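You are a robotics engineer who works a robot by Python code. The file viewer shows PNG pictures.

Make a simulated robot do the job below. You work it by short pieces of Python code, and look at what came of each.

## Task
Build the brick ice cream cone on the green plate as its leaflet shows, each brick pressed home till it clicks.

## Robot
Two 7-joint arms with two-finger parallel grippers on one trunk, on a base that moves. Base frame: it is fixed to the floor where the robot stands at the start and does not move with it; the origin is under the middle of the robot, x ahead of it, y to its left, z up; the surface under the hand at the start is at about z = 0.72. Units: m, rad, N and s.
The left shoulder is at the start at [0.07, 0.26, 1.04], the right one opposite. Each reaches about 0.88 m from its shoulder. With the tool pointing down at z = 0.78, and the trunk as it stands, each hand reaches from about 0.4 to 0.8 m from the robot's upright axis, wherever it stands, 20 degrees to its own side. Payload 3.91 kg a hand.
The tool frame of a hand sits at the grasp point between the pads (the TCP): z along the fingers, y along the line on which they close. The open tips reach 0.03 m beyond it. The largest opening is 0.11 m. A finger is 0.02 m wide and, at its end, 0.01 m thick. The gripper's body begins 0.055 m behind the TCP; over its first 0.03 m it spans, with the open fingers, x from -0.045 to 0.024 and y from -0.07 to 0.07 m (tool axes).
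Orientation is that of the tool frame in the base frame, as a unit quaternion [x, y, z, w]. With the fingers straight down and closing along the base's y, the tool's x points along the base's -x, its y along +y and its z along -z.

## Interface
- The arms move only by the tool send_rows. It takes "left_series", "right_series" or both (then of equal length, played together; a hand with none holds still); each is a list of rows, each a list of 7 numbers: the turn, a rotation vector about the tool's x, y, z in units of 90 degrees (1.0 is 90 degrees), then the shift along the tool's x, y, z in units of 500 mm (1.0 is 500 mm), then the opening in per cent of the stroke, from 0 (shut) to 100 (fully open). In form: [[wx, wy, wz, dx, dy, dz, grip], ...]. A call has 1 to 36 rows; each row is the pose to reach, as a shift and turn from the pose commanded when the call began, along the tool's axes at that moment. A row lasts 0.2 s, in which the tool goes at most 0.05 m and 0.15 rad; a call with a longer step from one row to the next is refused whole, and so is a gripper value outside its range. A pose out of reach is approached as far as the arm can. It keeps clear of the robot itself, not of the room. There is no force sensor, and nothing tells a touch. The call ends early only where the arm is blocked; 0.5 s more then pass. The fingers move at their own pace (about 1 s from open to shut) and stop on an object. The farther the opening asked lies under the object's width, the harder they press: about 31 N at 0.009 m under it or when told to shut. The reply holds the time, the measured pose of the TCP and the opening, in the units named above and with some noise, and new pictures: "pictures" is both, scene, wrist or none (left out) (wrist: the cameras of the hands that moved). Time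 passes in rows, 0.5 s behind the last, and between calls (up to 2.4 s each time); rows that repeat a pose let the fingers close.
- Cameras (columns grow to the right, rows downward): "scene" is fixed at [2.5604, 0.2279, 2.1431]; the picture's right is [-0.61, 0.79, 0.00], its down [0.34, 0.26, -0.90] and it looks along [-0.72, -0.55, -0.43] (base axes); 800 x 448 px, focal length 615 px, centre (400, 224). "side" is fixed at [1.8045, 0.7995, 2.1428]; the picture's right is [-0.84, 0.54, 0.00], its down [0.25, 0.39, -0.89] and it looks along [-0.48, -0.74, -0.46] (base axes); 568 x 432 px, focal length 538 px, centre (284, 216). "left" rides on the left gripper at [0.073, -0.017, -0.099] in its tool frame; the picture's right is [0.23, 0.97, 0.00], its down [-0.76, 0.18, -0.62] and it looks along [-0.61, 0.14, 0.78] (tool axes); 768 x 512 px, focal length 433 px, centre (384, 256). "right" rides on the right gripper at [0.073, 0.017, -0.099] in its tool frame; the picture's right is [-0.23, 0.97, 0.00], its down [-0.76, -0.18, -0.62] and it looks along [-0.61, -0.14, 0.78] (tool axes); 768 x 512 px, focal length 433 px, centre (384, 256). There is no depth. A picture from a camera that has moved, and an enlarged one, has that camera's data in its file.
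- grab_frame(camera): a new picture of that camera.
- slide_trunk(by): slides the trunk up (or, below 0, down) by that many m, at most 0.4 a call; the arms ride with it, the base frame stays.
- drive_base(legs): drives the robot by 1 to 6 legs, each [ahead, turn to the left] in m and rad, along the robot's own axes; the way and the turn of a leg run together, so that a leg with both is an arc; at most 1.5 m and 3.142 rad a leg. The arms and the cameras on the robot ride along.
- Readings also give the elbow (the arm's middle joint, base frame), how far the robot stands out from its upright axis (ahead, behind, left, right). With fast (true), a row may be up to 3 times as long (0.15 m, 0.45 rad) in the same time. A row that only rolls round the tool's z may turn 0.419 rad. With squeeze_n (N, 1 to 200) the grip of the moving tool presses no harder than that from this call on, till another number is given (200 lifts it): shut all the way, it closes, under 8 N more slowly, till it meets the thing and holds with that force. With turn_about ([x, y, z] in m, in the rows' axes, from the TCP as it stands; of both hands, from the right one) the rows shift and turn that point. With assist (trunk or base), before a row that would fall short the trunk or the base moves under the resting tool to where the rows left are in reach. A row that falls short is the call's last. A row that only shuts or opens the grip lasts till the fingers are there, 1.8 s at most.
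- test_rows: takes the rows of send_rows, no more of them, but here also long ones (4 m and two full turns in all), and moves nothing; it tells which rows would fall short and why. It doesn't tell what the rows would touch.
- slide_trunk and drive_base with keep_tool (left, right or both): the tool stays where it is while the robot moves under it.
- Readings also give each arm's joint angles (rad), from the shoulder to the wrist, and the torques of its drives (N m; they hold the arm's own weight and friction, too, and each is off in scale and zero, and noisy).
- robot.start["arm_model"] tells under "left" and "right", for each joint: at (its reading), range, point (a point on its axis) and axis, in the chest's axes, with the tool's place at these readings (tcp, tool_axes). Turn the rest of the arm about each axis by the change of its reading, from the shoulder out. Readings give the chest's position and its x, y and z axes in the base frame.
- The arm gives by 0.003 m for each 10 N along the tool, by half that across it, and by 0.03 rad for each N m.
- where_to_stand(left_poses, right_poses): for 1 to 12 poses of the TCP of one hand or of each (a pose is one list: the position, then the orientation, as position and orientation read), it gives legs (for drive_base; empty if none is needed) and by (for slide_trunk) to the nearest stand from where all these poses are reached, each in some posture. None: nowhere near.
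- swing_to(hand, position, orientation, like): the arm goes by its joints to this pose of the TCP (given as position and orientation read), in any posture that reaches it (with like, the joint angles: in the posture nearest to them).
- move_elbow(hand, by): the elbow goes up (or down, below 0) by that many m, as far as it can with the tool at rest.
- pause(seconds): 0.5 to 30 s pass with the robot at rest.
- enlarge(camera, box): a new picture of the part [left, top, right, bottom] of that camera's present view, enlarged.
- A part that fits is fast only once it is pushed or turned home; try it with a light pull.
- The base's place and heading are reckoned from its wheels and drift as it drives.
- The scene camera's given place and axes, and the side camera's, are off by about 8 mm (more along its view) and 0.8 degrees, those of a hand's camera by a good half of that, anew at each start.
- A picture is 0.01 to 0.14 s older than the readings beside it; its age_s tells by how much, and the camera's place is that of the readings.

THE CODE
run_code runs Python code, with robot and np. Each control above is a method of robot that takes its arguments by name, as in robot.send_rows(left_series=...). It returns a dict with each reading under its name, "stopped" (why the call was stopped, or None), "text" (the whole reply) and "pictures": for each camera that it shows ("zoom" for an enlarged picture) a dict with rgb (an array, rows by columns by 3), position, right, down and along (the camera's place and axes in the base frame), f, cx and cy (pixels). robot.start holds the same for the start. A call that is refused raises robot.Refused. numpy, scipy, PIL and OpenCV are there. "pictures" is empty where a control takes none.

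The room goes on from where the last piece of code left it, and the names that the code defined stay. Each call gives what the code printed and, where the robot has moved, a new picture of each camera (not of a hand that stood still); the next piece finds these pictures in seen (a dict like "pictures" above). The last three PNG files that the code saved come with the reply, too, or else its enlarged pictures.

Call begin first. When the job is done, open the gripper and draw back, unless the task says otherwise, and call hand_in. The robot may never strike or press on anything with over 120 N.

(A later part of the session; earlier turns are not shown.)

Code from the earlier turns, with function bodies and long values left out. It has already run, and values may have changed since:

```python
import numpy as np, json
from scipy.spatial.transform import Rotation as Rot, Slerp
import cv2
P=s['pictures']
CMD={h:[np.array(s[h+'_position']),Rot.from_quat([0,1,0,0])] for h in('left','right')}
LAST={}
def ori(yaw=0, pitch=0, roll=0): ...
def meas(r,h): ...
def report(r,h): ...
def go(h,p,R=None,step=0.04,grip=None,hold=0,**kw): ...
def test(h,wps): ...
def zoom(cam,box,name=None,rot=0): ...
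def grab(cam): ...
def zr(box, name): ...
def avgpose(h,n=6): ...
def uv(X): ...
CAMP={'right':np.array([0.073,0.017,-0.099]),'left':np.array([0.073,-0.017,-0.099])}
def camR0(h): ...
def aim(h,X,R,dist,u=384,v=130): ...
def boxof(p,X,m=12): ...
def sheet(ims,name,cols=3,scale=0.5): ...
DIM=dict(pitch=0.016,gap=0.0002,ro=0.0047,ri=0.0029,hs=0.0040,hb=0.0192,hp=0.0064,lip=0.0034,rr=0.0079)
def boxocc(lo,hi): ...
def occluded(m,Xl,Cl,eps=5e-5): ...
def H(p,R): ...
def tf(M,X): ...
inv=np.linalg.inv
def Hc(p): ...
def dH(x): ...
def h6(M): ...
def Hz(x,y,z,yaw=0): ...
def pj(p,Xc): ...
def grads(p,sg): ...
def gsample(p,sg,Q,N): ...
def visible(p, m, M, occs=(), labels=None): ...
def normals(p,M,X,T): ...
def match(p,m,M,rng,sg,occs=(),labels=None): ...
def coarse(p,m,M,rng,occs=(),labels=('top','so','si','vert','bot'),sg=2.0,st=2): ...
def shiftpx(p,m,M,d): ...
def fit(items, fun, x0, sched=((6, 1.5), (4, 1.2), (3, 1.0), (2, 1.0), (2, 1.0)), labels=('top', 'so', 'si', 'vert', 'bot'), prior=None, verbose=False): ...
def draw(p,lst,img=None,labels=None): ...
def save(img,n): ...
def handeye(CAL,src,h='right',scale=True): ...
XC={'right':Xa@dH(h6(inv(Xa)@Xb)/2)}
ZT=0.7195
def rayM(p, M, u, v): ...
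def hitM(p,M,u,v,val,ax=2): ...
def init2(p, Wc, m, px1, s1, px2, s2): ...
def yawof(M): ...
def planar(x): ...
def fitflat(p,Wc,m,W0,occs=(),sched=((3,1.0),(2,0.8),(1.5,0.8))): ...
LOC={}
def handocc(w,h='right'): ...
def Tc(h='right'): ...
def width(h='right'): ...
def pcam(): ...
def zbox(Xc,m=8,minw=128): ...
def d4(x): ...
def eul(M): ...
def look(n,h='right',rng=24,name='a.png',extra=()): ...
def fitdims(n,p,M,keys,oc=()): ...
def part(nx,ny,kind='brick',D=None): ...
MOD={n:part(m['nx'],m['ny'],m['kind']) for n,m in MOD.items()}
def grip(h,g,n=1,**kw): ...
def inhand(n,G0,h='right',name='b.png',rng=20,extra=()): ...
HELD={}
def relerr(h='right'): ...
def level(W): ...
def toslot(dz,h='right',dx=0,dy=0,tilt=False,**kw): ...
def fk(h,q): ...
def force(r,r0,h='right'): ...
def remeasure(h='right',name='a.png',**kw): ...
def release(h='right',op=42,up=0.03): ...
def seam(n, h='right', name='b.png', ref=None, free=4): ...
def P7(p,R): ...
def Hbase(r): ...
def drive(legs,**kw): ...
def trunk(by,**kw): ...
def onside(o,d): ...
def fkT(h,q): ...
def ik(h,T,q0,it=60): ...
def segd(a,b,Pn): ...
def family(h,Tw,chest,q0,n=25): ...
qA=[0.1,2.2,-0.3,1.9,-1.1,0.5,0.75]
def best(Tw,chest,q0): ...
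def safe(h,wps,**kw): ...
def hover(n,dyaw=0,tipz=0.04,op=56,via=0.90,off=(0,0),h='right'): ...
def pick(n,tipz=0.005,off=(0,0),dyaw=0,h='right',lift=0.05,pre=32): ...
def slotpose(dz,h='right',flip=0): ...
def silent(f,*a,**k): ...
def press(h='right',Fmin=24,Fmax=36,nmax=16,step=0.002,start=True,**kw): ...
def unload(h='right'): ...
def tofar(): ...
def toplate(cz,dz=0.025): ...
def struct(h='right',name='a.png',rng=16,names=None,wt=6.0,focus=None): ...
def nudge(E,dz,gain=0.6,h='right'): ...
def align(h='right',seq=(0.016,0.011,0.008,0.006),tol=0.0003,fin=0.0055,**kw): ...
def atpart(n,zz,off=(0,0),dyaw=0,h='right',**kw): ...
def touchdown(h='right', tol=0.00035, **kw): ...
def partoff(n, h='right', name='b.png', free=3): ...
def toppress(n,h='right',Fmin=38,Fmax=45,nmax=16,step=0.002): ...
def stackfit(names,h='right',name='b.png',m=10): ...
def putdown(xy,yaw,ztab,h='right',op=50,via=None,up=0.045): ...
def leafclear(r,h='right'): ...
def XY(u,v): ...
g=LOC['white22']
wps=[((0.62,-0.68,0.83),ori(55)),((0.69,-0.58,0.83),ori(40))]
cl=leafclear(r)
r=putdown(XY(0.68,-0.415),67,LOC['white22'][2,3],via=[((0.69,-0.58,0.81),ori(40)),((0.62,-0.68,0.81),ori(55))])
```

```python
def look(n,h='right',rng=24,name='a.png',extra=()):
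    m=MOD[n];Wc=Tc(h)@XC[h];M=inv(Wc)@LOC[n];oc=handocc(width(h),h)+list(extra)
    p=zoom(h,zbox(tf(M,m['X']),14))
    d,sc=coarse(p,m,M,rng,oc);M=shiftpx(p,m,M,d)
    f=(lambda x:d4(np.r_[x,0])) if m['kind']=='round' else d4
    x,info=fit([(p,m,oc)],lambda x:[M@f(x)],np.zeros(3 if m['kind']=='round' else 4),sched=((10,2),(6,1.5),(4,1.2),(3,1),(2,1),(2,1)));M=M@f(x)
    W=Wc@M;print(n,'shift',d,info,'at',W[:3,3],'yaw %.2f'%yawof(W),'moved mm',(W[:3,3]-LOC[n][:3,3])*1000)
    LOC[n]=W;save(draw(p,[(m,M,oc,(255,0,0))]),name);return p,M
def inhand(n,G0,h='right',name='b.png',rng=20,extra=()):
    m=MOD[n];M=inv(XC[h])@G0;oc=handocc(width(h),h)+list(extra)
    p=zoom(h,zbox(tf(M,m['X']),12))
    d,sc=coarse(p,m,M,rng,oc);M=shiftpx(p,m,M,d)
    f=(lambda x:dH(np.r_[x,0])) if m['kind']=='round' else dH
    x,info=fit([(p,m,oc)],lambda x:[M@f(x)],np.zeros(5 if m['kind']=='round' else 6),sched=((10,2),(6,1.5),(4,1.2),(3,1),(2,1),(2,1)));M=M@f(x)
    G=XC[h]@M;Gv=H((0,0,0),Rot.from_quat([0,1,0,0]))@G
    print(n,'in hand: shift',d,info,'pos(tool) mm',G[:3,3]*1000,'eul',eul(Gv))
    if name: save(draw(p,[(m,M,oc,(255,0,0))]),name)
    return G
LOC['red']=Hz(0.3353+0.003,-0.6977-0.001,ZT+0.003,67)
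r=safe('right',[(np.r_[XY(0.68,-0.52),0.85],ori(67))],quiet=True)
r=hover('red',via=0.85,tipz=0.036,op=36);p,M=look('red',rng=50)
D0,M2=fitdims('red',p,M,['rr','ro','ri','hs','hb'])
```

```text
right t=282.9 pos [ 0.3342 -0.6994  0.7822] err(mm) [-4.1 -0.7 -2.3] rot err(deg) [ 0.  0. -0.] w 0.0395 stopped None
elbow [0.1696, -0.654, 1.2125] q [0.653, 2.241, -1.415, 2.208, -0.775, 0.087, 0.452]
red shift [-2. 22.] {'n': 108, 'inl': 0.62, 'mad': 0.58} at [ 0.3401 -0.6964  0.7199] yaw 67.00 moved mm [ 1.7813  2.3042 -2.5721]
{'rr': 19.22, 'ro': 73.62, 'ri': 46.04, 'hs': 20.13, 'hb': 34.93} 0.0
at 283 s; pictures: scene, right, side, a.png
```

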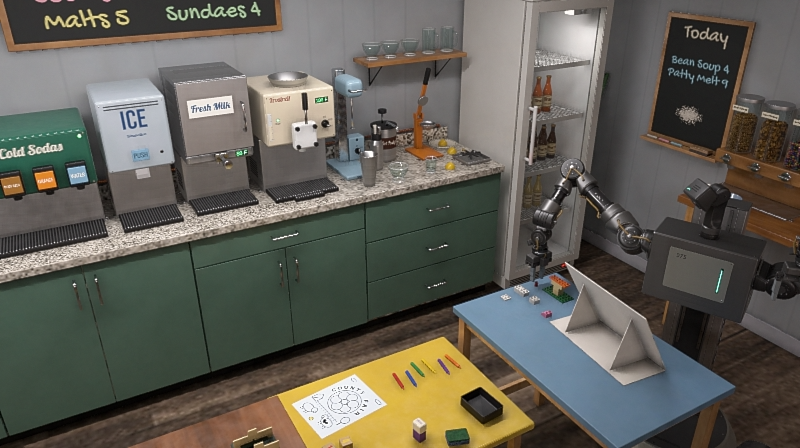

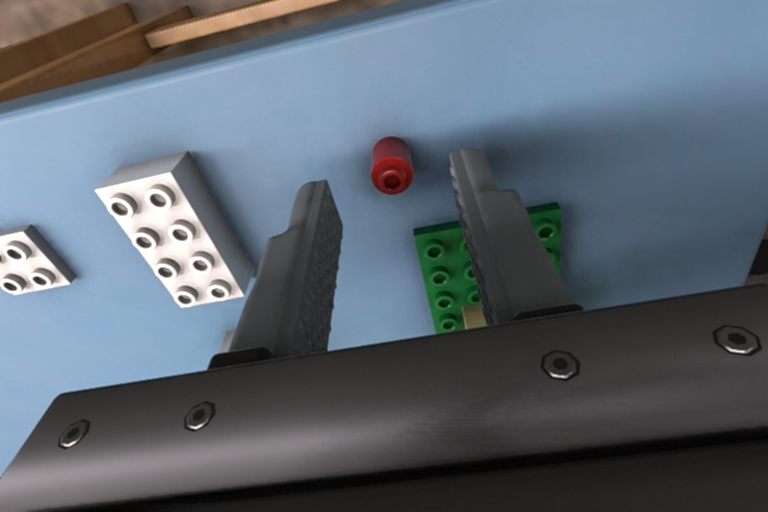

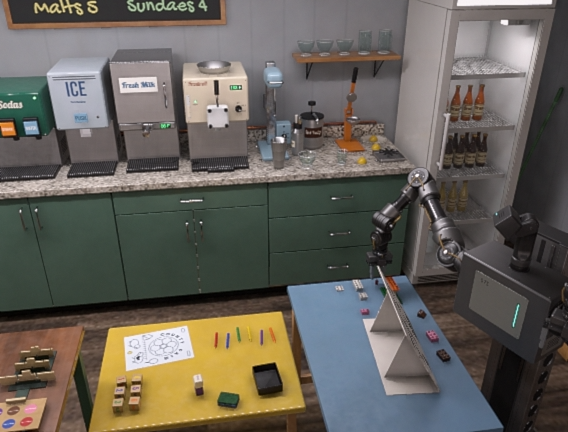

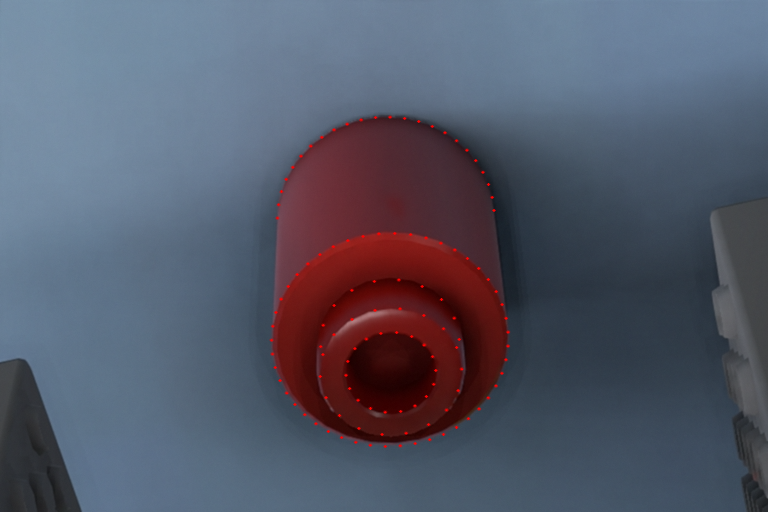

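```python
for rr in(0.0078,0.0077,0.0076,0.0075):
    DIM['rr']=rr;MOD['red']=part(1,1,'round');p,M=look('red',rng=6)
```

```text
red shift [ 0. -2.] {'n': 108, 'inl': 0.64, 'mad': 0.58} at [ 0.3398 -0.6967  0.7206] yaw 67.00 moved mm [-0.2346 -0.3517  0.6846]
red shift [0. 0.] {'n': 108, 'inl': 0.58, 'mad': 0.83} at [ 0.3395 -0.6974  0.722 ] yaw 67.00 moved mm [-0.3957 -0.6035  1.4053]
red shift [0. 0.] {'n': 108, 'inl': 0.47, 'mad': 1.05} at [ 0.3391 -0.6979  0.7231] yaw 67.00 moved mm [-0.3462 -0.5107  1.1109]
red shift [0. 0.] {'n': 108, 'inl': 0.55, 'mad': 0.76} at [ 0.3385 -0.6986  0.7248] yaw 67.00 moved mm [-0.5673 -0.7617  1.6786]
at 283 s; pictures: a.png
```

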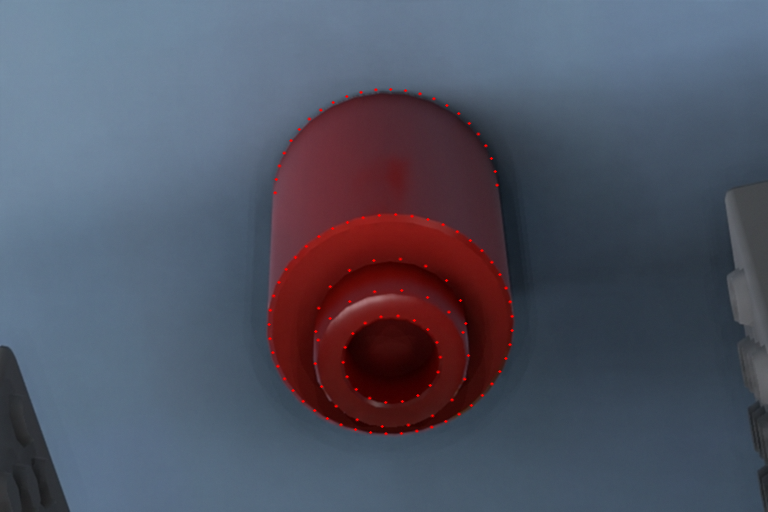

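```python
DIM['rr']=0.0077;MOD['red']=part(1,1,'round');p,M=look('red',rng=6)
n='red'
LOC[n][2,3]=0.7223
r=atpart(n,0.014);look(n);print(uv(LOC[n][:3,3]));LOC[n][2,3]=0.7223
r=atpart(n,0.006);look(n);G0=inv(Tc())@LOC[n];print(G0[:3,3]*1000)
if np.abs(G0[:2,3]).max()<0.003:
    grip('right',18,quiet=True);r=grip('right',0)
    r=go('right',CMD['right'][0]+[0,0,0.06],step=0.012,hold=1)
    G0[1,3]=0;G=inhand(n,G0);HELD['right']=(n,G)
```

```text
red shift [0. 2.] {'n': 108, 'inl': 0.61, 'mad': 0.76} at [ 0.3394 -0.6973  0.722 ] yaw 67.00 moved mm [ 0.909   1.2767 -2.789 ]
red shift [-10.  -8.] {'n': 108, 'inl': 0.66, 'mad': 0.57} at [ 0.3393 -0.6986  0.7233] yaw 67.00 moved mm [-0.1373 -1.2283  1.0431]
[ 0.5842 -0.5114  0.7233]
red shift [8. 0.] {'n': 108, 'inl': 0.6, 'mad': 0.84} at [ 0.3386 -0.6987  0.7232] yaw 67.00 moved mm [-0.7382 -0.1018  0.9366]
[ 1.3822  0.6398 34.0634]
right t=286.0 pos [ 0.3352 -0.6965  0.7555] err(mm) [-4.4999  1.1545 -1.8   ] rot err(deg) [ 0.03  0.16 -0.  ] w 0.0149 stopped None
right t=287.4 pos [ 0.3336 -0.6963  0.814 ] err(mm) [-6.0999  1.3545 -3.3   ] rot err(deg) [ 0.  0. -0.] w 0.0149 stopped None
red in hand: shift [ 6. 10.] {'n': 86, 'inl': 0.51, 'mad': 0.55} pos(tool) mm [ 0.4599  0.0396 34.0651] eul [-0.3688 -0.5367  0.0017]
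at 287 s; pictures: scene, right, side, a.png, b.png
```

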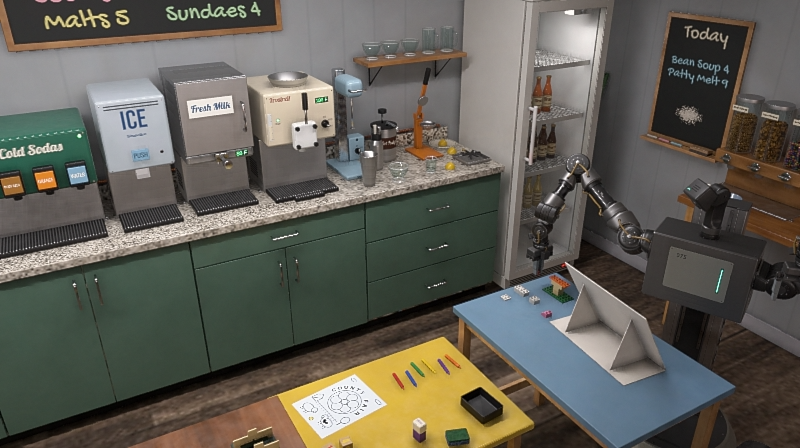

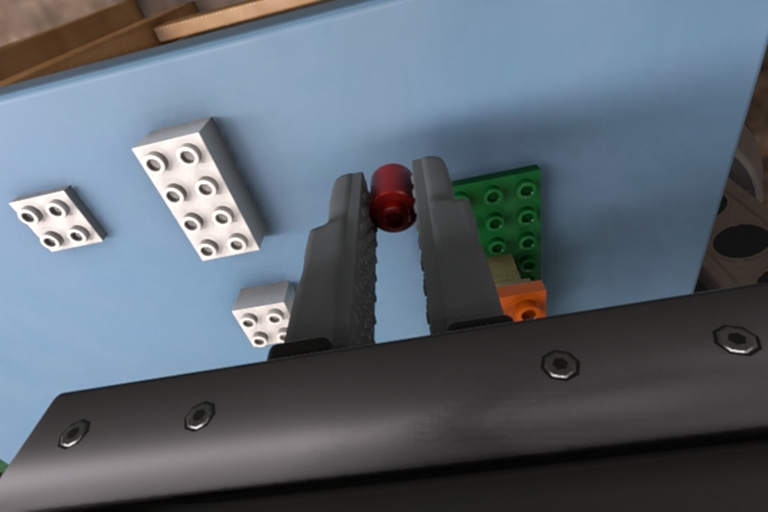

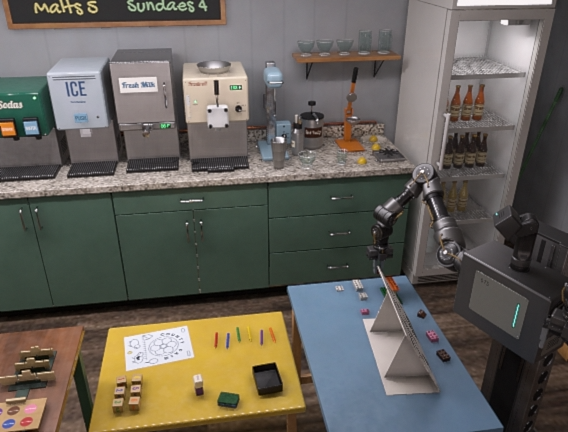

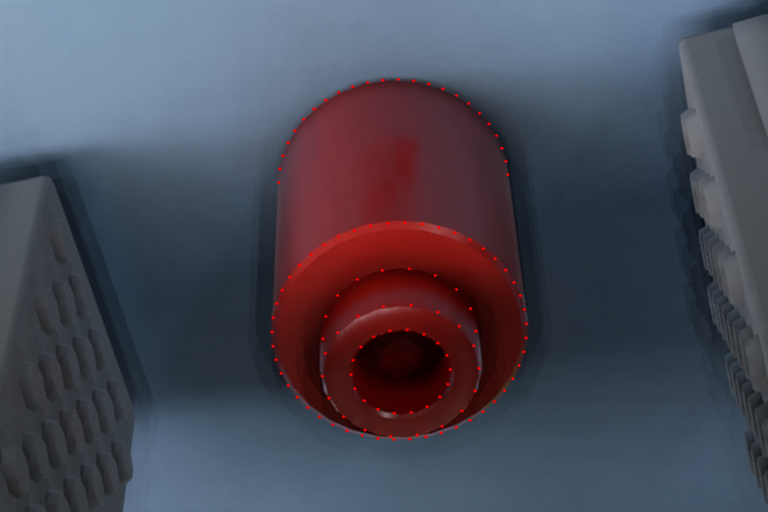

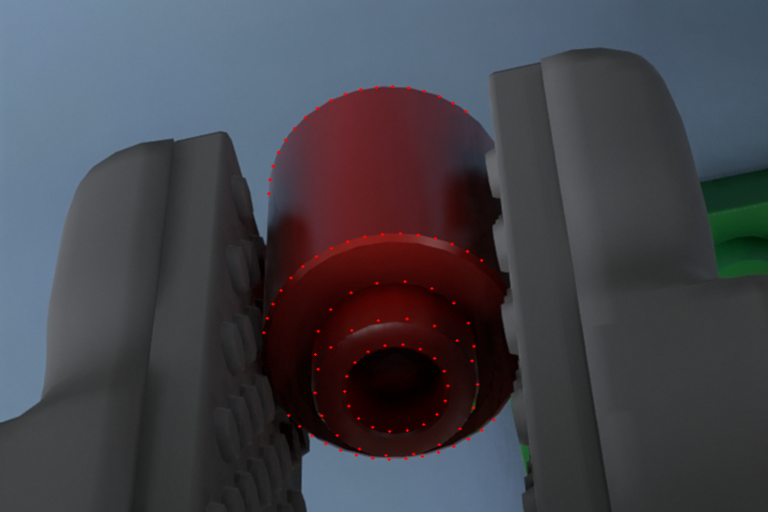

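```python
r=putdown(XY(0.765,-0.425),67,0.7228,op=30,via=[(np.r_[XY(0.68,-0.52),0.82],ori(67))])
# rough places of the two 2x3 bricks from the first left picture
pL=P['left'];WL=Hc(pL)
LOC['pink23']=init2(pL,WL,MOD['pink23'],(91,50),(-1,.5),(128,87),(1,-.5))
LOC['brown23']=init2(pL,WL,MOD['brown23'],(209,127),(-1,.5),(236,157),(1,-.5))
for n in('pink23','brown23'):
    W0=LOC[n];cands=[fitflat(pL,WL,MOD[n],W0@Hz(0,0,0,a)) for a in(0,53,-53)]
    W,info=max(cands,key=lambda t:t[1]['inl']);LOC[n]=W;print(n,W[:3,3],uv(W[:3,3]),yawof(W),info)
save(cv2.resize(draw(pL,[(MOD[n],inv(WL)@LOC[n],(),(255,0,0)) for n in('pink23','brown23')],labels=('top','vert','bot'))[:200,:300],None,fx=3,fy=3),'b.png')
for bx,by,hd in((0,0,20),(0.0,0,35),(0.05,0.0,30),(0.08,0.02,35),(0.1,-0.04,0),(0.12,-0.04,0)):
  for tz in(1.04,):
    ch=Hz(bx,by,tz,hd);print('base',bx,by,hd,tz)
    for n,pp,y in(('brownS',(0.335,-0.417,0.752),114),('pink23',(0.405,-0.2985,0.752),70),('brown23',(0.452,-0.197,0.752),70),('plate',(0.345,-0.591,0.83),67),('whiteP',(0.51,-0.759,0.75),67)):
        print('  ',n,best(H(pp,ori(y)),ch,qA))
```

```text
set down at cmd -1.0 mm, F [-0.4 -0.1  4.2]
red shift [-12.   2.] {'n': 108, 'inl': 0.7, 'mad': 0.68} at [ 0.5402 -0.6891  0.722 ] yaw 67.00 moved mm [ 1.0019 -0.0792 -0.7688]
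pink23 [ 0.4061 -0.2982  0.7195] [ 0.49   -0.1167  0.7195] 70.95158804764871 {'n': 513, 'inl': 0.77, 'mad': 0.36}
brown23 [ 0.4533 -0.1968  0.7195] [ 0.494  -0.0049  0.7195] 76.18083245794232 {'n': 513, 'inl': 0.77, 'mad': 0.37}
base 0 0 20 1.04
   brownS margin 0.02 (j4) q [-0.45  2.32 -0.98  2.5  -0.01 -0.26  0.33] elbow [ 0.37 -0.46  1.25] leaf 0.163
   pink23 margin 0.00 (j4) q [-0.74  2.51 -0.31  2.51 -0.22 -0.27  1.66] elbow [ 0.44 -0.36  1.24] leaf 0.159
   brown23 margin 0.11 (j4) q [-0.95  2.43  0.43  2.41 -0.76 -0.13  2.06] elbow [ 0.48 -0.35  1.19] leaf 0.165
   plate margin 0.34 (j2) q [ 0.82  2.23 -1.26  2.   -1.1   0.26  0.66] elbow [ 0.13 -0.57  1.19] leaf 0.197
   whiteP margin 0.40 (j1) q [-0.75  1.87 -0.62  0.82 -0.3   0.94  0.75] elbow [ 0.36 -0.54  1.09] leaf 0.162
base 0.0 0 35 1.04
   brownS margin 0.04 (j4) q [ 0.17  2.25 -1.77  2.47 -0.01 -0.23  0.07] elbow [ 0.35 -0.45  1.25] leaf 0.163
   pink23 margin -0.08 (j4) q [-0.49  2.31 -0.96  2.59  0.01 -0.38  1.35] elbow [ 0.48 -0.34  1.24] leaf 0.159
   brown23 margin -0.04 (j4) q [-0.78  2.59 -0.48  2.56 -0.   -0.34  1.82] elbow [ 0.52 -0.21  1.24] leaf 0.165
   plate margin 0.43 (j2) q [-0.48  2.14 -2.12  1.91  0.97  0.32  0.98] elbow [ 0.45 -0.41  1.21] leaf 0.173
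   whiteP margin 0.38 (j3) q [ 0.8   1.77 -2.19  0.65 -0.38  1.03  0.56] elbow [ 0.38 -0.51  1.06] leaf 0.133
base 0.05 0.0 30 1.04
   brownS margin -0.05 (j4) q [ 0.14  2.23 -1.78  2.56  0.03 -0.34 -0.03] elbow [ 0.37 -0.48  1.24] leaf 0.163
   pink23 margin -0.19 (j4) q [-0.58  2.28 -0.82  2.7  -0.04 -0.55  1.36] elbow [ 0.51 -0.38  1.22] leaf 0.159
   brown23 margin -0.15 (j4) q [-0.88  2.67 -0.32  2.66 -0.04 -0.49  1.9 ] elbow [ 0.57 -0.21  1.23] leaf 0.165
   plate margin 0.42 (j2) q [-0.63  2.15 -2.06  2.01  1.05  0.27  0.86] elbow [ 0.49 -0.43  1.2 ] leaf 0.160
   whiteP margin 0.72 (j2) q [ 0.68  1.85 -1.81  0.87 -0.69  0.82  0.31] elbow [ 0.38 -0.54  1.09] leaf 0.152
base 0.08 0.02 35 1.04
   brownS margin 0.02 (j4) q [ 0.48  2.34 -2.21  2.49  0.   -0.25 -0.24] elbow [ 0.34 -0.46  1.25] leaf 0.163
   pink23 margin -0.22 (j4) q [-0.08  2.13 -1.44  2.73 -0.04 -0.6   1.05] elbow [ 0.49 -0.42  1.22] leaf 0.159
   brown23 margin -0.26 (j4) q [-0.84  2.41 -0.52  2.78 -0.02 -0.69  1.67] elbow [ 0.62 -0.24  1.2 ] leaf 0.157
   plate margin 0.23 (j3) q [ 0.19  2.33 -2.34  1.94  0.4   0.41  0.65] elbow [ 0.4  -0.43  1.27] leaf 0.195
   whiteP margin 0.28 (j3) q [ 1.1   1.91 -2.29  0.68 -0.71  0.92  0.17] elbow [ 0.41 -0.51  1.07] leaf 0.117
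base 0.1 -0.04 0 1.04
   brownS margin -0.18 (j4) q [-0.88  2.63 -0.36  2.69 -0.02 -0.53  0.55] elbow [ 0.44 -0.49  1.23] leaf 0.163
   pink23 margin -0.11 (j4) q [-1.11  2.67  0.66  2.62 -0.84 -0.31  2.18] elbow [ 0.49 -0.45  1.17] leaf 0.150
   brown23 margin -0.24 (j2) q [-1.34  2.81  1.15  2.41 -1.18 -0.1   2.36] elbow [ 0.53 -0.4   1.11] leaf 0.122
   plate margin 0.20 (j4) q [ 0.1   2.23 -0.68  2.31 -0.75  0.17  0.94] elbow [ 0.17 -0.61  1.26] leaf 0.197
   whiteP margin 0.30 (j1) q [-0.85  2.15 -0.17  1.3  -0.54  0.61  0.71] elbow [ 0.34 -0.62  1.15] leaf 0.210
base 0.12 -0.04 0 1.04
   brownS margin -0.22 (j4) q [-0.9   2.59 -0.42  2.73  0.02 -0.61  0.46] elbow [ 0.45 -0.51  1.21] leaf 0.163
   pink23 margin -0.17 (j4) q [-1.12  2.71  0.65  2.69 -0.84 -0.39  2.26] elbow [ 0.52 -0.44  1.17] leaf 0.141
   brown23 margin -0.25 (j2) q [-1.39  2.82  1.22  2.48 -1.25 -0.13  2.45] elbow [ 0.55 -0.39  1.09] leaf 0.102
   plate margin 0.17 (j4) q [-0.02  2.37 -0.83  2.34 -0.48  0.15  0.91] elbow [ 0.22 -0.58  1.3 ] leaf 0.197
   whiteP margin 0.39 (j1) q [-0.77  2.06 -0.12  1.34 -0.69  0.53  0.6 ] elbow [ 0.33 -0.64  1.15] leaf 0.217
at 295 s; pictures: scene, right, side, a.png, b.png
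```

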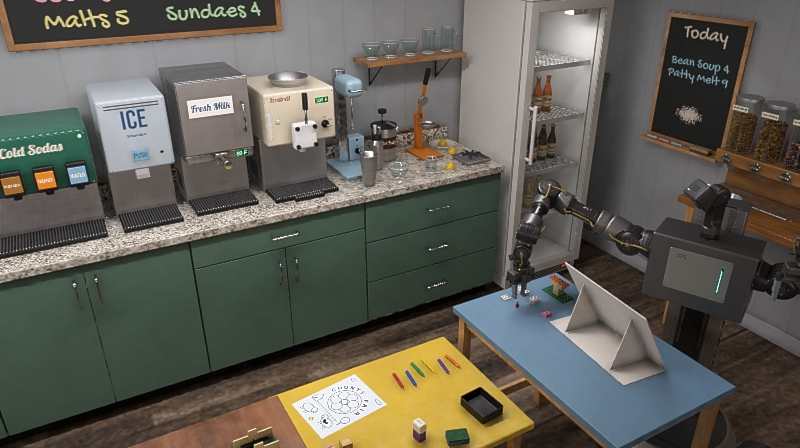

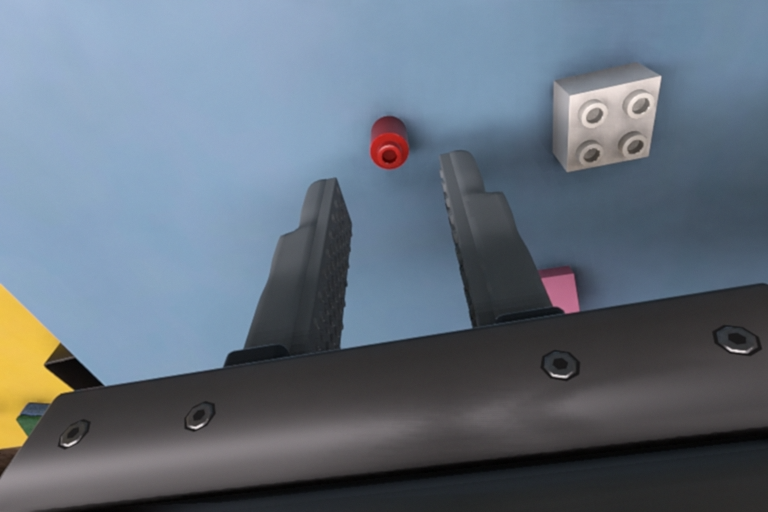

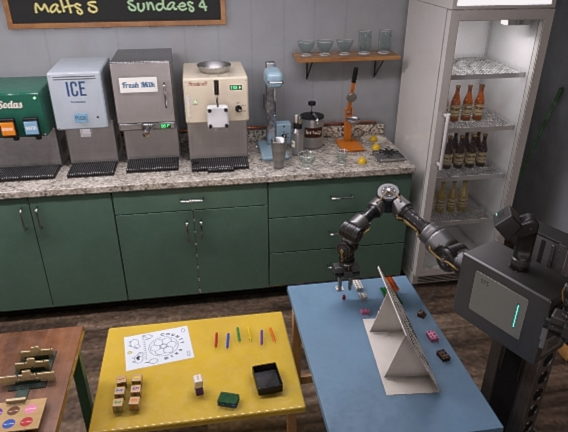

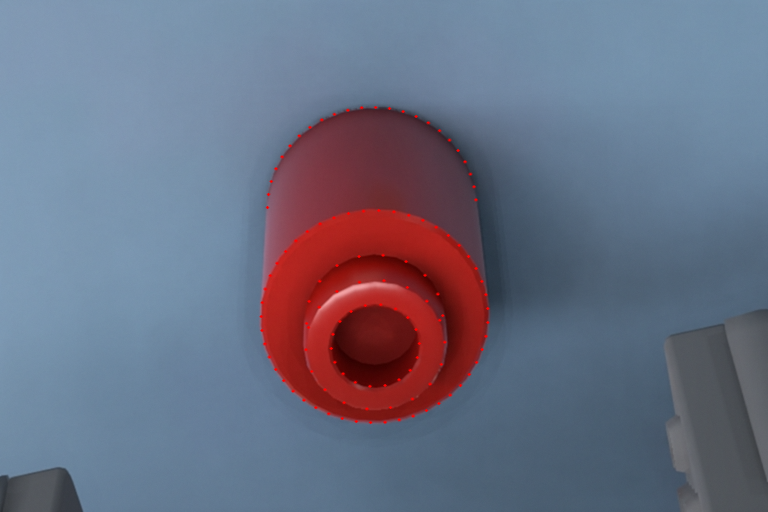

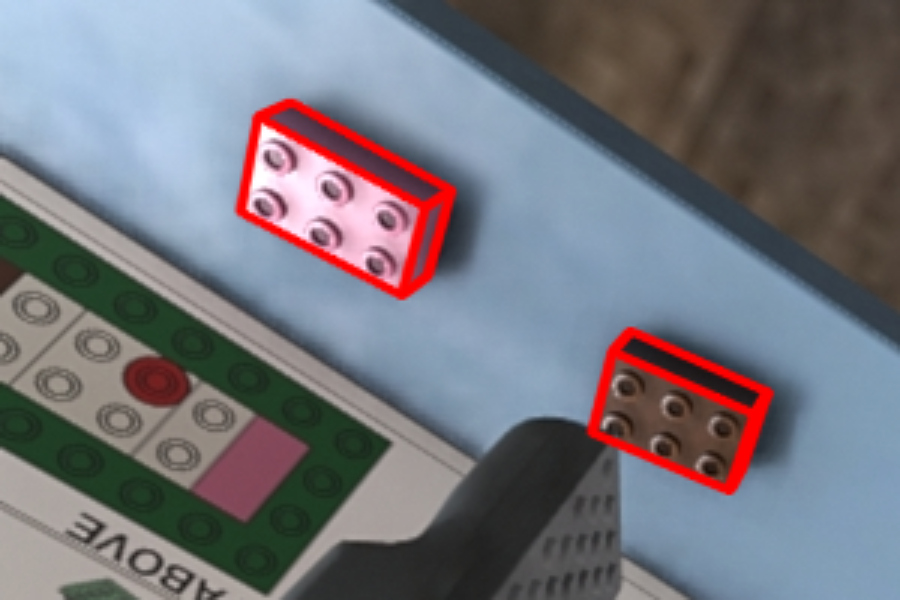

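```python
for bx,by,hd in((-0.05,0.025,18),(-0.08,0.036,20),(-0.08,0.036,27)):
  for tz in(1.04,1.0):
    ch=Hz(bx,by,tz,hd);print('base',bx,by,hd,tz)
    for n,pp,y in(('brownS',(0.335,-0.417,0.752),114),('pink23',(0.405,-0.2985,0.752),70),('brown23',(0.452,-0.197,0.752),76),('brown23 hi',(0.43,-0.197,0.83),76),('plate',(0.345,-0.591,0.83),67),('S2',(0.465,-0.646,0.752),67)):
        print('  ',n,best(H(pp,ori(y)),ch,qA))
zoom('scene',[620,60,800,300],'a.png')
```

```text
base -0.05 0.025 18 1.04
   brownS margin 0.19 (j4) q [-0.5   2.36 -0.81  2.32 -0.08 -0.08  0.42] elbow [ 0.32 -0.43  1.25] leaf 0.163
   pink23 margin 0.19 (j4) q [-0.68  2.33 -0.1   2.32 -0.52 -0.07  1.62] elbow [ 0.36 -0.4   1.22] leaf 0.159
   brown23 margin 0.18 (j1) q [-0.97  2.36  0.5   2.21 -0.84  0.    1.76] elbow [ 0.41 -0.37  1.17] leaf 0.165
   brown23 hi margin 0.18 (j4) q [-0.72  2.36  0.49  2.33 -0.91  0.16  1.84] elbow [ 0.37 -0.38  1.23] leaf 0.221
   plate margin 0.43 (j2) q [ 0.48  2.13 -1.06  1.82 -0.96  0.36  0.66] elbow [ 0.13 -0.54  1.21] leaf 0.197
   S2 margin 0.65 (j5) q [-0.4   1.89 -0.45  1.21 -0.81  0.56  0.57] elbow [ 0.27 -0.53  1.13] leaf 0.145
base -0.05 0.025 18 1.0
   brownS margin 0.16 (j4) q [-0.28  2.38 -0.82  2.36 -0.25  0.02  0.42] elbow [ 0.27 -0.44  1.24] leaf 0.163
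   pink23 margin 0.16 (j4) q [-0.53  2.37 -0.15  2.35 -0.55  0.03  1.63] elbow [ 0.33 -0.4   1.22] leaf 0.159
   brown23 margin 0.25 (j2) q [-0.89  2.32  0.58  2.24 -0.95  0.09  1.77] elbow [ 0.39 -0.38  1.15] leaf 0.165
   brown23 hi margin 0.18 (j4) q [-0.59  2.37  0.49  2.33 -0.94  0.28  1.84] elbow [ 0.35 -0.39  1.22] leaf 0.221
   plate margin 0.38 (j2) q [ 0.47  2.19 -0.98  1.81 -1.03  0.43  0.64] elbow [ 0.13 -0.53  1.18] leaf 0.197
   S2 margin 0.60 (j5) q [-0.3   1.95 -0.52  1.23 -0.86  0.6   0.56] elbow [ 0.27 -0.52  1.11] leaf 0.145
base -0.08 0.036 20 1.04
   brownS margin 0.29 (j4) q [ 0.71  1.86 -1.07  2.22 -1.17 -0.03  0.35] elbow [ 0.16 -0.55  1.11] leaf 0.163
   pink23 margin 0.29 (j4) q [-0.75  1.87  0.43  2.22 -1.16 -0.03  1.51] elbow [ 0.3  -0.48  1.11] leaf 0.159
   brown23 margin 0.23 (j2) q [-0.92  2.34  0.39  2.13 -0.78  0.06  1.67] elbow [ 0.38 -0.35  1.18] leaf 0.165
   brown23 hi margin 0.27 (j4) q [-0.8   2.18  0.68  2.25 -1.15  0.19  1.73] elbow [ 0.35 -0.4   1.18] leaf 0.221
   plate margin 0.46 (j2) q [ 0.45  2.11 -1.06  1.7  -0.97  0.41  0.62] elbow [ 0.13 -0.52  1.2 ] leaf 0.197
   S2 margin 0.56 (j1) q [-0.59  1.89 -0.36  1.04 -0.76  0.68  0.56] elbow [ 0.28 -0.5   1.11] leaf 0.140
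base -0.08 0.036 20 1.0
   brownS margin 0.26 (j4) q [ 0.55  1.95 -0.87  2.26 -1.15  0.08  0.38] elbow [ 0.16 -0.54  1.11] leaf 0.163
   pink23 margin 0.26 (j4) q [-0.55  1.91  0.33  2.25 -1.21  0.07  1.54] elbow [ 0.29 -0.48  1.1 ] leaf 0.159
   brown23 margin 0.29 (j1) q [-0.86  2.26  0.54  2.15 -0.98  0.13  1.67] elbow [ 0.37 -0.38  1.14] leaf 0.165
   brown23 hi margin 0.27 (j4) q [-0.68  2.2   0.67  2.25 -1.18  0.3   1.73] elbow [ 0.33 -0.4   1.17] leaf 0.221
   plate margin 0.40 (j2) q [ 0.43  2.16 -0.99  1.69 -1.04  0.47  0.59] elbow [ 0.13 -0.51  1.18] leaf 0.197
   S2 margin 0.62 (j5) q [-0.46  1.93 -0.44  1.06 -0.85  0.71  0.52] elbow [ 0.27 -0.49  1.1 ] leaf 0.140
base -0.08 0.036 27 1.04
   brownS margin 0.28 (j4) q [ 1.07  2.03 -1.45  2.24 -1.17 -0.03  0.27] elbow [ 0.15 -0.53  1.11] leaf 0.163
   pink23 margin 0.23 (j4) q [ 0.06  1.77 -0.37  2.28 -1.21 -0.05  1.48] elbow [ 0.29 -0.49  1.1 ] leaf 0.159
   brown23 margin 0.30 (j4) q [-0.84  2.05  0.43  2.21 -1.01 -0.01  1.65] elbow [ 0.39 -0.39  1.14] leaf 0.165
   brown23 hi margin 0.17 (j4) q [-0.44  2.34 -0.01  2.34 -0.71  0.15  1.73] elbow [ 0.35 -0.34  1.27] leaf 0.221
   plate margin 0.38 (j2) q [ 0.79  2.18 -1.34  1.67 -1.08  0.38  0.5 ] elbow [ 0.13 -0.51  1.18] leaf 0.197
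   S2 margin 0.72 (j2) q [-0.04  1.84 -0.97  1.05 -0.73  0.69  0.54] elbow [ 0.29 -0.49  1.12] leaf 0.138
base -0.08 0.036 27 1.0
   brownS margin 0.24 (j4) q [ 0.91  2.09 -1.25  2.27 -1.17  0.07  0.3 ] elbow [ 0.15 -0.52  1.11] leaf 0.163
   pink23 margin 0.20 (j4) q [-0.35  2.36 -0.56  2.32 -0.39  0.05  1.51] elbow [ 0.33 -0.36  1.23] leaf 0.159
   brown23 margin 0.27 (j4) q [-0.77  1.99  0.56  2.24 -1.19  0.08  1.66] elbow [ 0.38 -0.4   1.1 ] leaf 0.165
   brown23 hi margin 0.17 (j4) q [-0.31  2.39 -0.03  2.34 -0.73  0.27  1.73] elbow [ 0.32 -0.34  1.25] leaf 0.221
   plate margin 0.32 (j2) q [ 0.69  2.24 -1.24  1.66 -1.09  0.46  0.5 ] elbow [ 0.13 -0.5   1.17] leaf 0.197
   S2 margin 0.65 (j2) q [-0.02  1.92 -0.98  1.09 -0.74  0.74  0.54] elbow [ 0.28 -0.48  1.11] leaf 0.137
at 295 s; pictures: a.png
```

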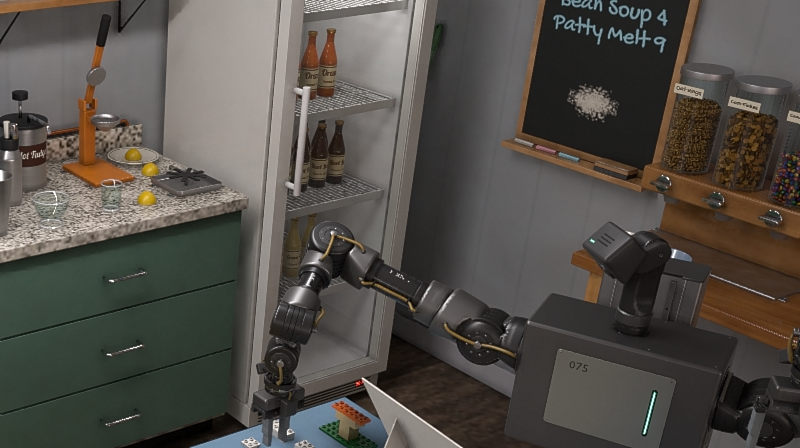

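```python
r=safe('right',[(CMD['right'][0]+[0,0,0.06],ori(67)),((0.46,-0.70,0.97),ori(55)),((0.41,-0.68,0.98),ori(50))],grip=50)
r=drive([[0,-0.349],[-0.305,0],[0,0.663]])
def reanchor(h='right'):
    p=grab(h);T1=H(*meas(LAST['r'],h));T2=Hc(p)@inv(H(CAMP[h],camR0(h)));T=T1@dH(h6(inv(T1)@T2)/2)
    print('re-anchor mm',(T[:3,3]-CMD[h][0])*1000,'deg',np.degrees((Rot.from_matrix(T[:3,:3])*CMD[h][1].inv()).as_rotvec()))
    CMD[h][0]=T[:3,3].copy()
reanchor()
for n in('plate','white22','white24','whiteP','red'): LOC[n][:3,3]+=[-0.004,0.0015,0];LOC[n][2,3]=ZT
print(r['right_joint angles'])
```

```text
right t=297.0 pos [ 0.405  -0.6787  0.9786] err(mm) [-5.   1.3 -1.4] rot err(deg) [ 0.26 -0.01 -0.2 ] w 0.0546 stopped None
left t=302.1 pos [0.0881 0.3967 1.0975] err(mm) [0.236  2.7043 0.1   ] rot err(deg) [-0.09 -0.03  0.07] w 0.11 stopped None
right t=302.1 pos [ 0.2957 -0.4933  0.9777] err(mm) [-3.2038  2.9601 -2.3   ] rot err(deg) [ 0.44  0.16 -0.03] w 0.0546 stopped None
[-0.059, 0.0228, 0.309] [0.303, 0.284, 0.604, 0.669] None
re-anchor mm [-2.2539  3.065  -2.7012] deg [0.3796 0.1729 0.0043]
[0.585, 2.393, -0.658, 2.145, -1.255, 0.602, 0.874]
at 302 s; pictures: scene, right, left, side
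```

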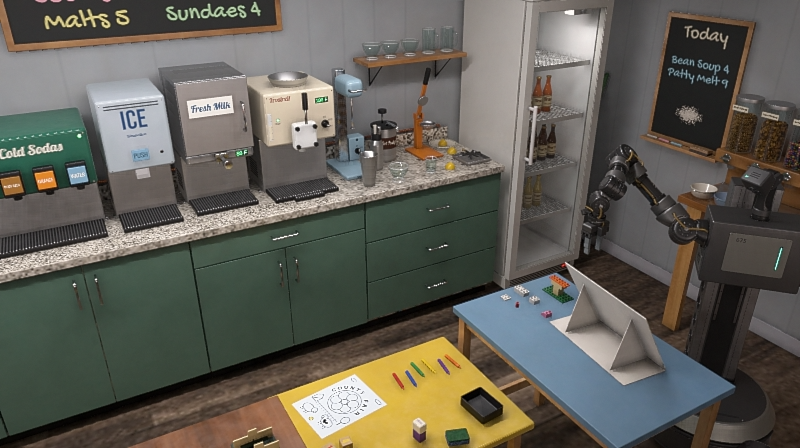

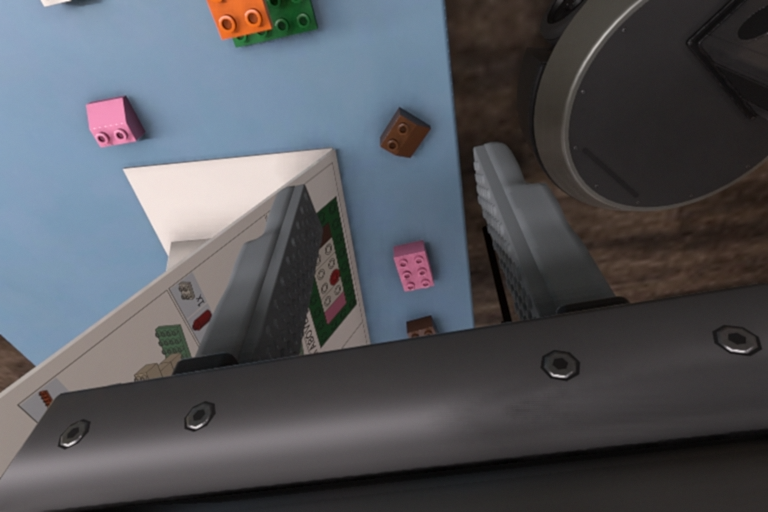

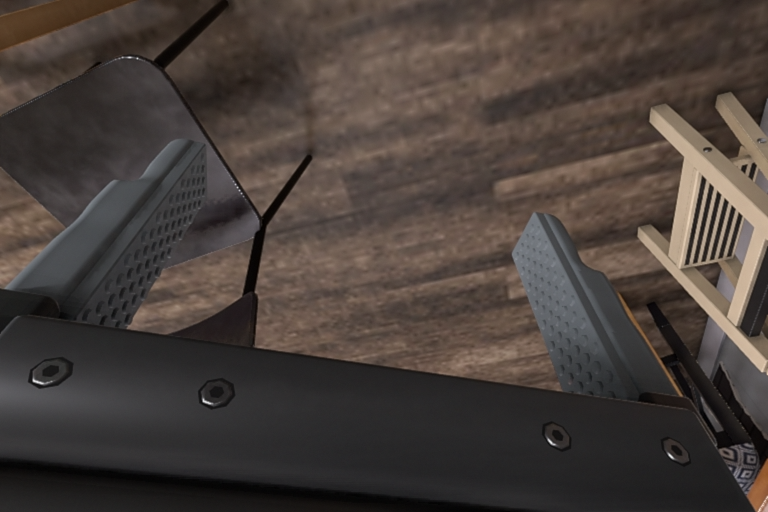

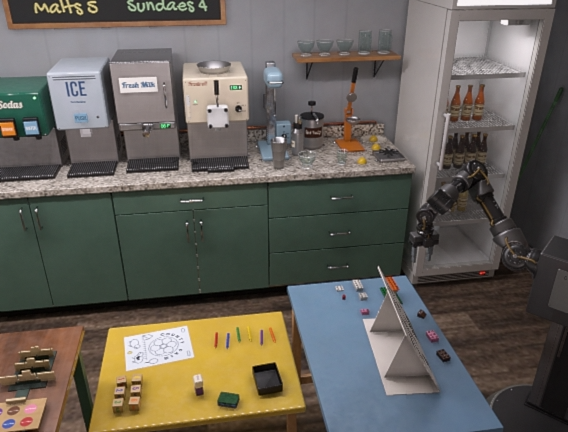

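```python
r=safe('right',[((0.33,-0.43,0.88),ori(68)),((0.385,-0.30,0.83),ori(70))],grip=48,quiet=True);print(leafclear(r))
r=hover('pink23',via=0.81,tipz=0.036,op=48);print(leafclear(r));p,M=look('pink23',rng=70)
```

```text
[0.328 0.216 0.122]
right t=307.3 pos [ 0.4047 -0.2982  0.7871] err(mm) [-1.3648  0.0027  2.6   ] rot err(deg) [ 0.53  0.24 -0.08] w 0.0524 stopped None
elbow [0.3143, -0.4741, 1.1824] q [-0.599, 2.084, 0.23, 2.314, -0.972, 0.044, 1.614]
[0.291 0.176 0.083]
pink23 shift [ 38. -62.] {'n': 427, 'inl': 0.99, 'mad': 0.35} at [ 0.3985 -0.3015  0.7182] yaw 69.62 moved mm [-7.5157 -3.3099 -1.2648]
at 307 s; pictures: scene, right, side, a.png
```

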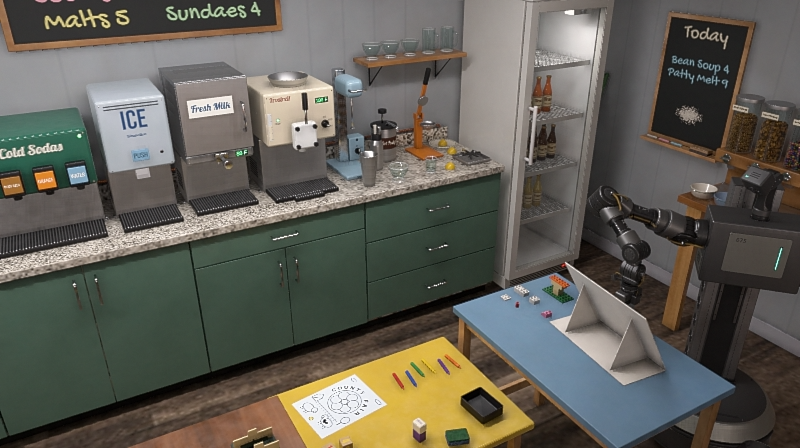

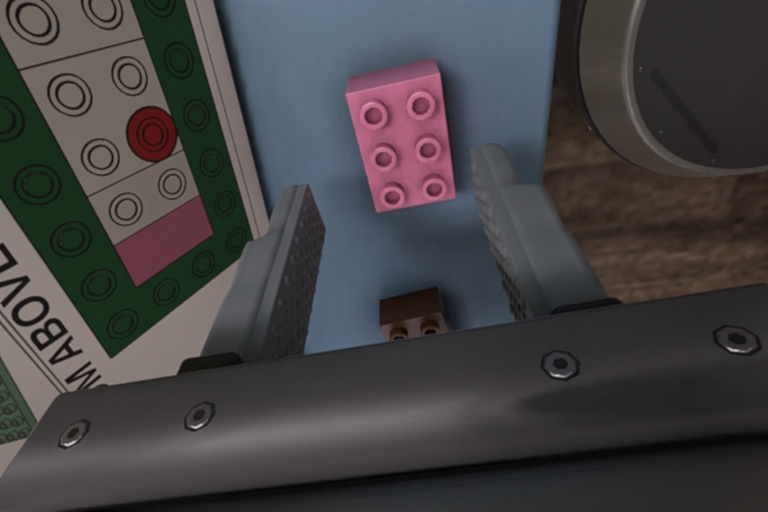

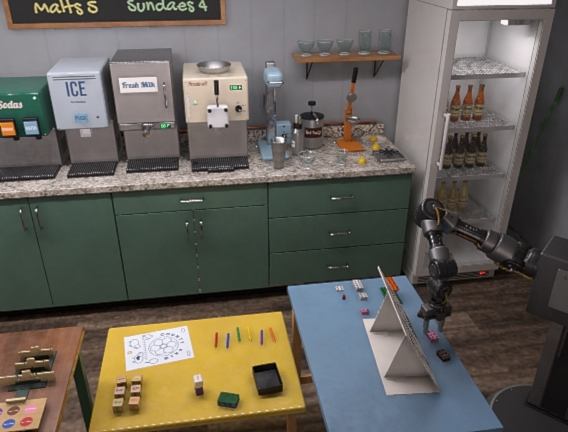

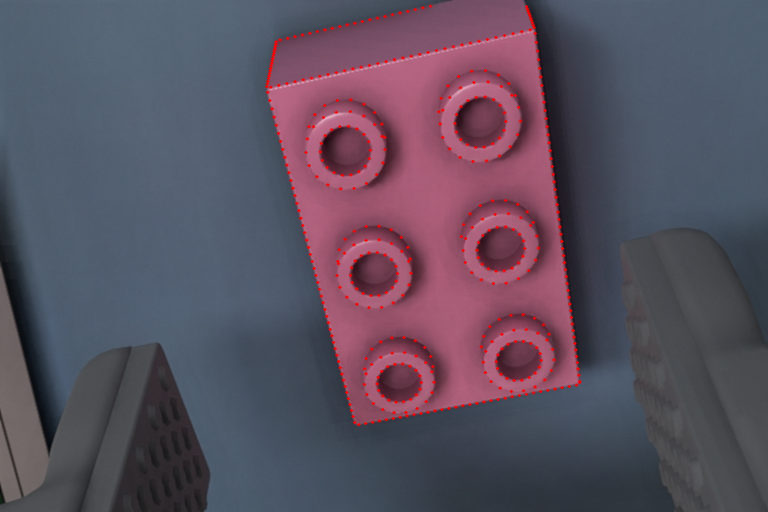

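```python
CMD['right'][1]=Rot.from_rotvec(np.radians([0.38,0.17,0]))*CMD['right'][1]
r=go('right',CMD['right'][0],ori(70),hold=1);p,M=look('pink23',rng=30)
G=pick('pink23',tipz=0.0045,off=(-0.003,0),lift=0.07)
```

```text
right t=307.8 pos [ 0.4049 -0.2975  0.7859] err(mm) [-1.1648  0.7027  1.4   ] rot err(deg) [ 0.16 -0.03 -0.04] w 0.0524 stopped None
pink23 shift [ 2. -2.] {'n': 447, 'inl': 0.99, 'mad': 0.23} at [ 0.3984 -0.3013  0.7174] yaw 69.64 moved mm [-0.1682  0.1829 -0.8674]
pink23 shift [2. 6.] {'n': 448, 'inl': 0.97, 'mad': 0.22} at [ 0.3981 -0.3014  0.7193] yaw 69.74 moved mm [-0.2925 -0.0869  1.9647]
pink23 shift [-10.  -6.] {'n': 448, 'inl': 0.95, 'mad': 0.25} at [ 0.3988 -0.3024  0.7186] yaw 69.82 moved mm [ 0.6781 -0.9713 -0.7213]
pink23 shift [8. 4.] {'n': 441, 'inl': 0.95, 'mad': 0.23} at [ 0.3982 -0.3017  0.7191] yaw 69.94 moved mm [-0.5872  0.7296  0.4842]
before closing, in tool mm [-2.4823  0.8028 33.0158]
right t=312.1 pos [ 0.3976 -0.3036  0.7545] err(mm) [-0.4766  0.6653  2.3887] rot err(deg) [-0.03 -0.16  0.13] w 0.0308 stopped None
right t=313.7 pos [ 0.3952 -0.3031  0.823 ] err(mm) [-2.8766  1.1653  0.8887] rot err(deg) [ 0.07 -0.09  0.13] w 0.0308 stopped None
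pink23 in hand: shift [ 0. -4.] {'n': 379, 'inl': 0.93, 'mad': 0.29} pos(tool) mm [-2.3433  0.0859 33.8519] eul [ 0.1661 -0.0013 -0.0077]
at 314 s; pictures: scene, right, side, a.png, b.png
```

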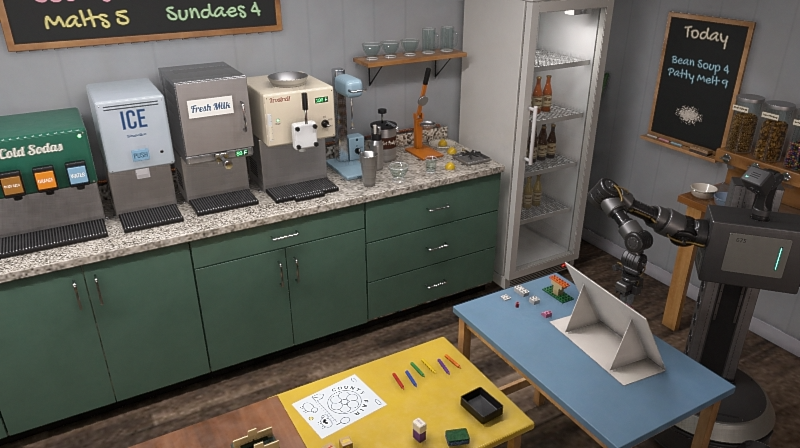

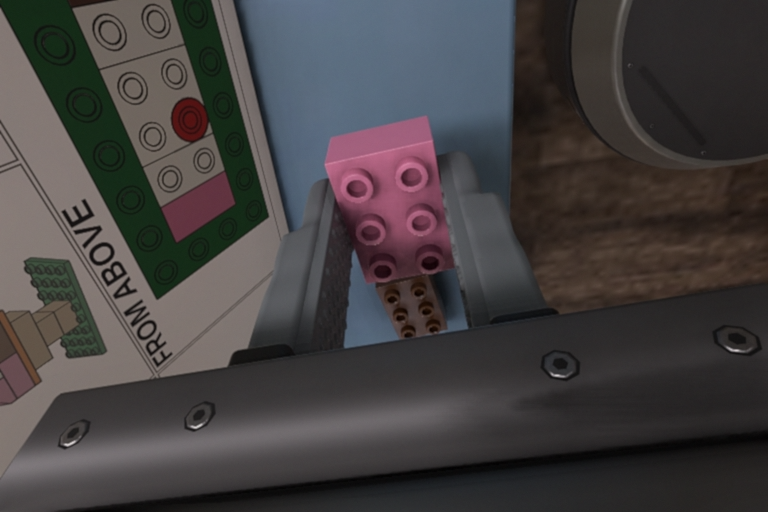

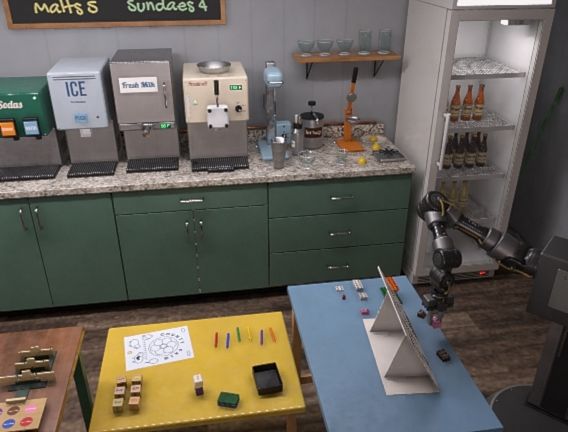

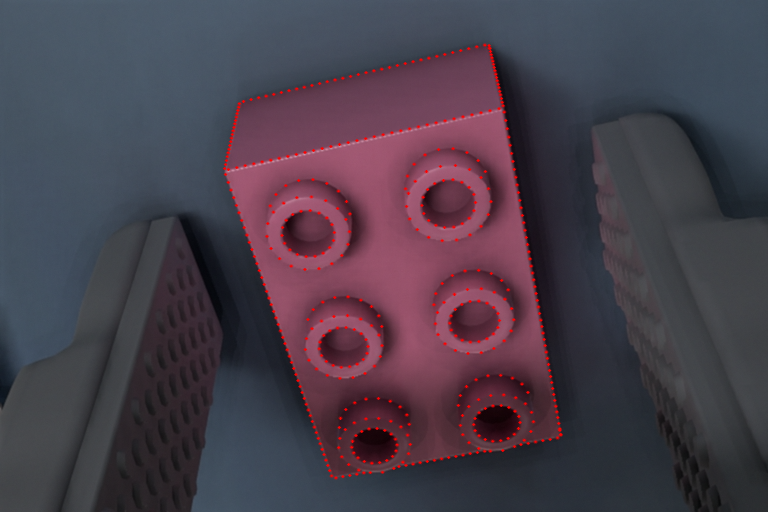

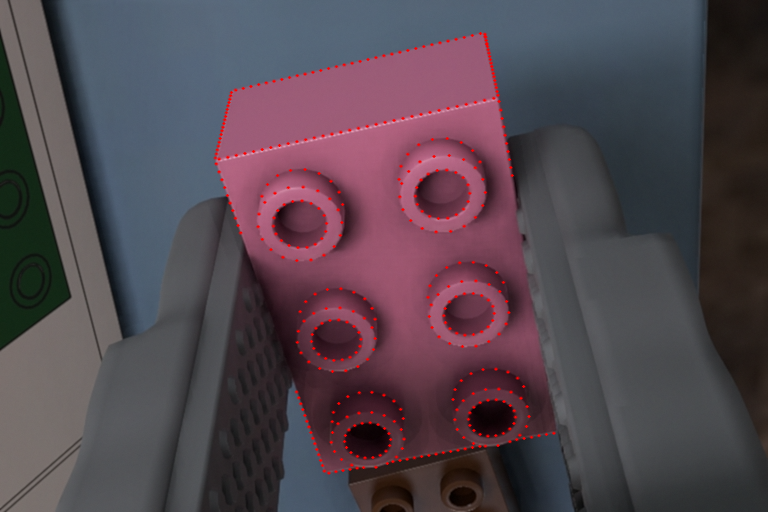

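```python
T,R=slotpose(0.045)
r=safe('right',[(np.r_[XY(0.47,-0.20),0.86],R),(np.r_[XY(0.50,-0.33),0.885],R),(T,R)],hold=2);print(r['right_joint angles'])
struct(rng=36);E=relerr()
```

```text
right t=316.3 pos [ 0.3513 -0.5726  0.8692] err(mm) [-0.976  -1.1121  0.4481] rot err(deg) [-0.13 -0.22 -0.31] w 0.0308 stopped None
[0.51, 2.133, -0.888, 1.84, -1.143, 0.384, 0.702]
 struct: shift [46. 44.] {'n': 667, 'inl': 0.93, 'mad': 0.35} at [ 0.3421 -0.5831  0.7196] eul [ 0.32  0.09 65.73]
 >> pink23 vs slot: mm [-7.08 -3.73 44.98] deg [-0.15 -0.09  0.9 ]
at 316 s; pictures: scene, right, side, a.png
```

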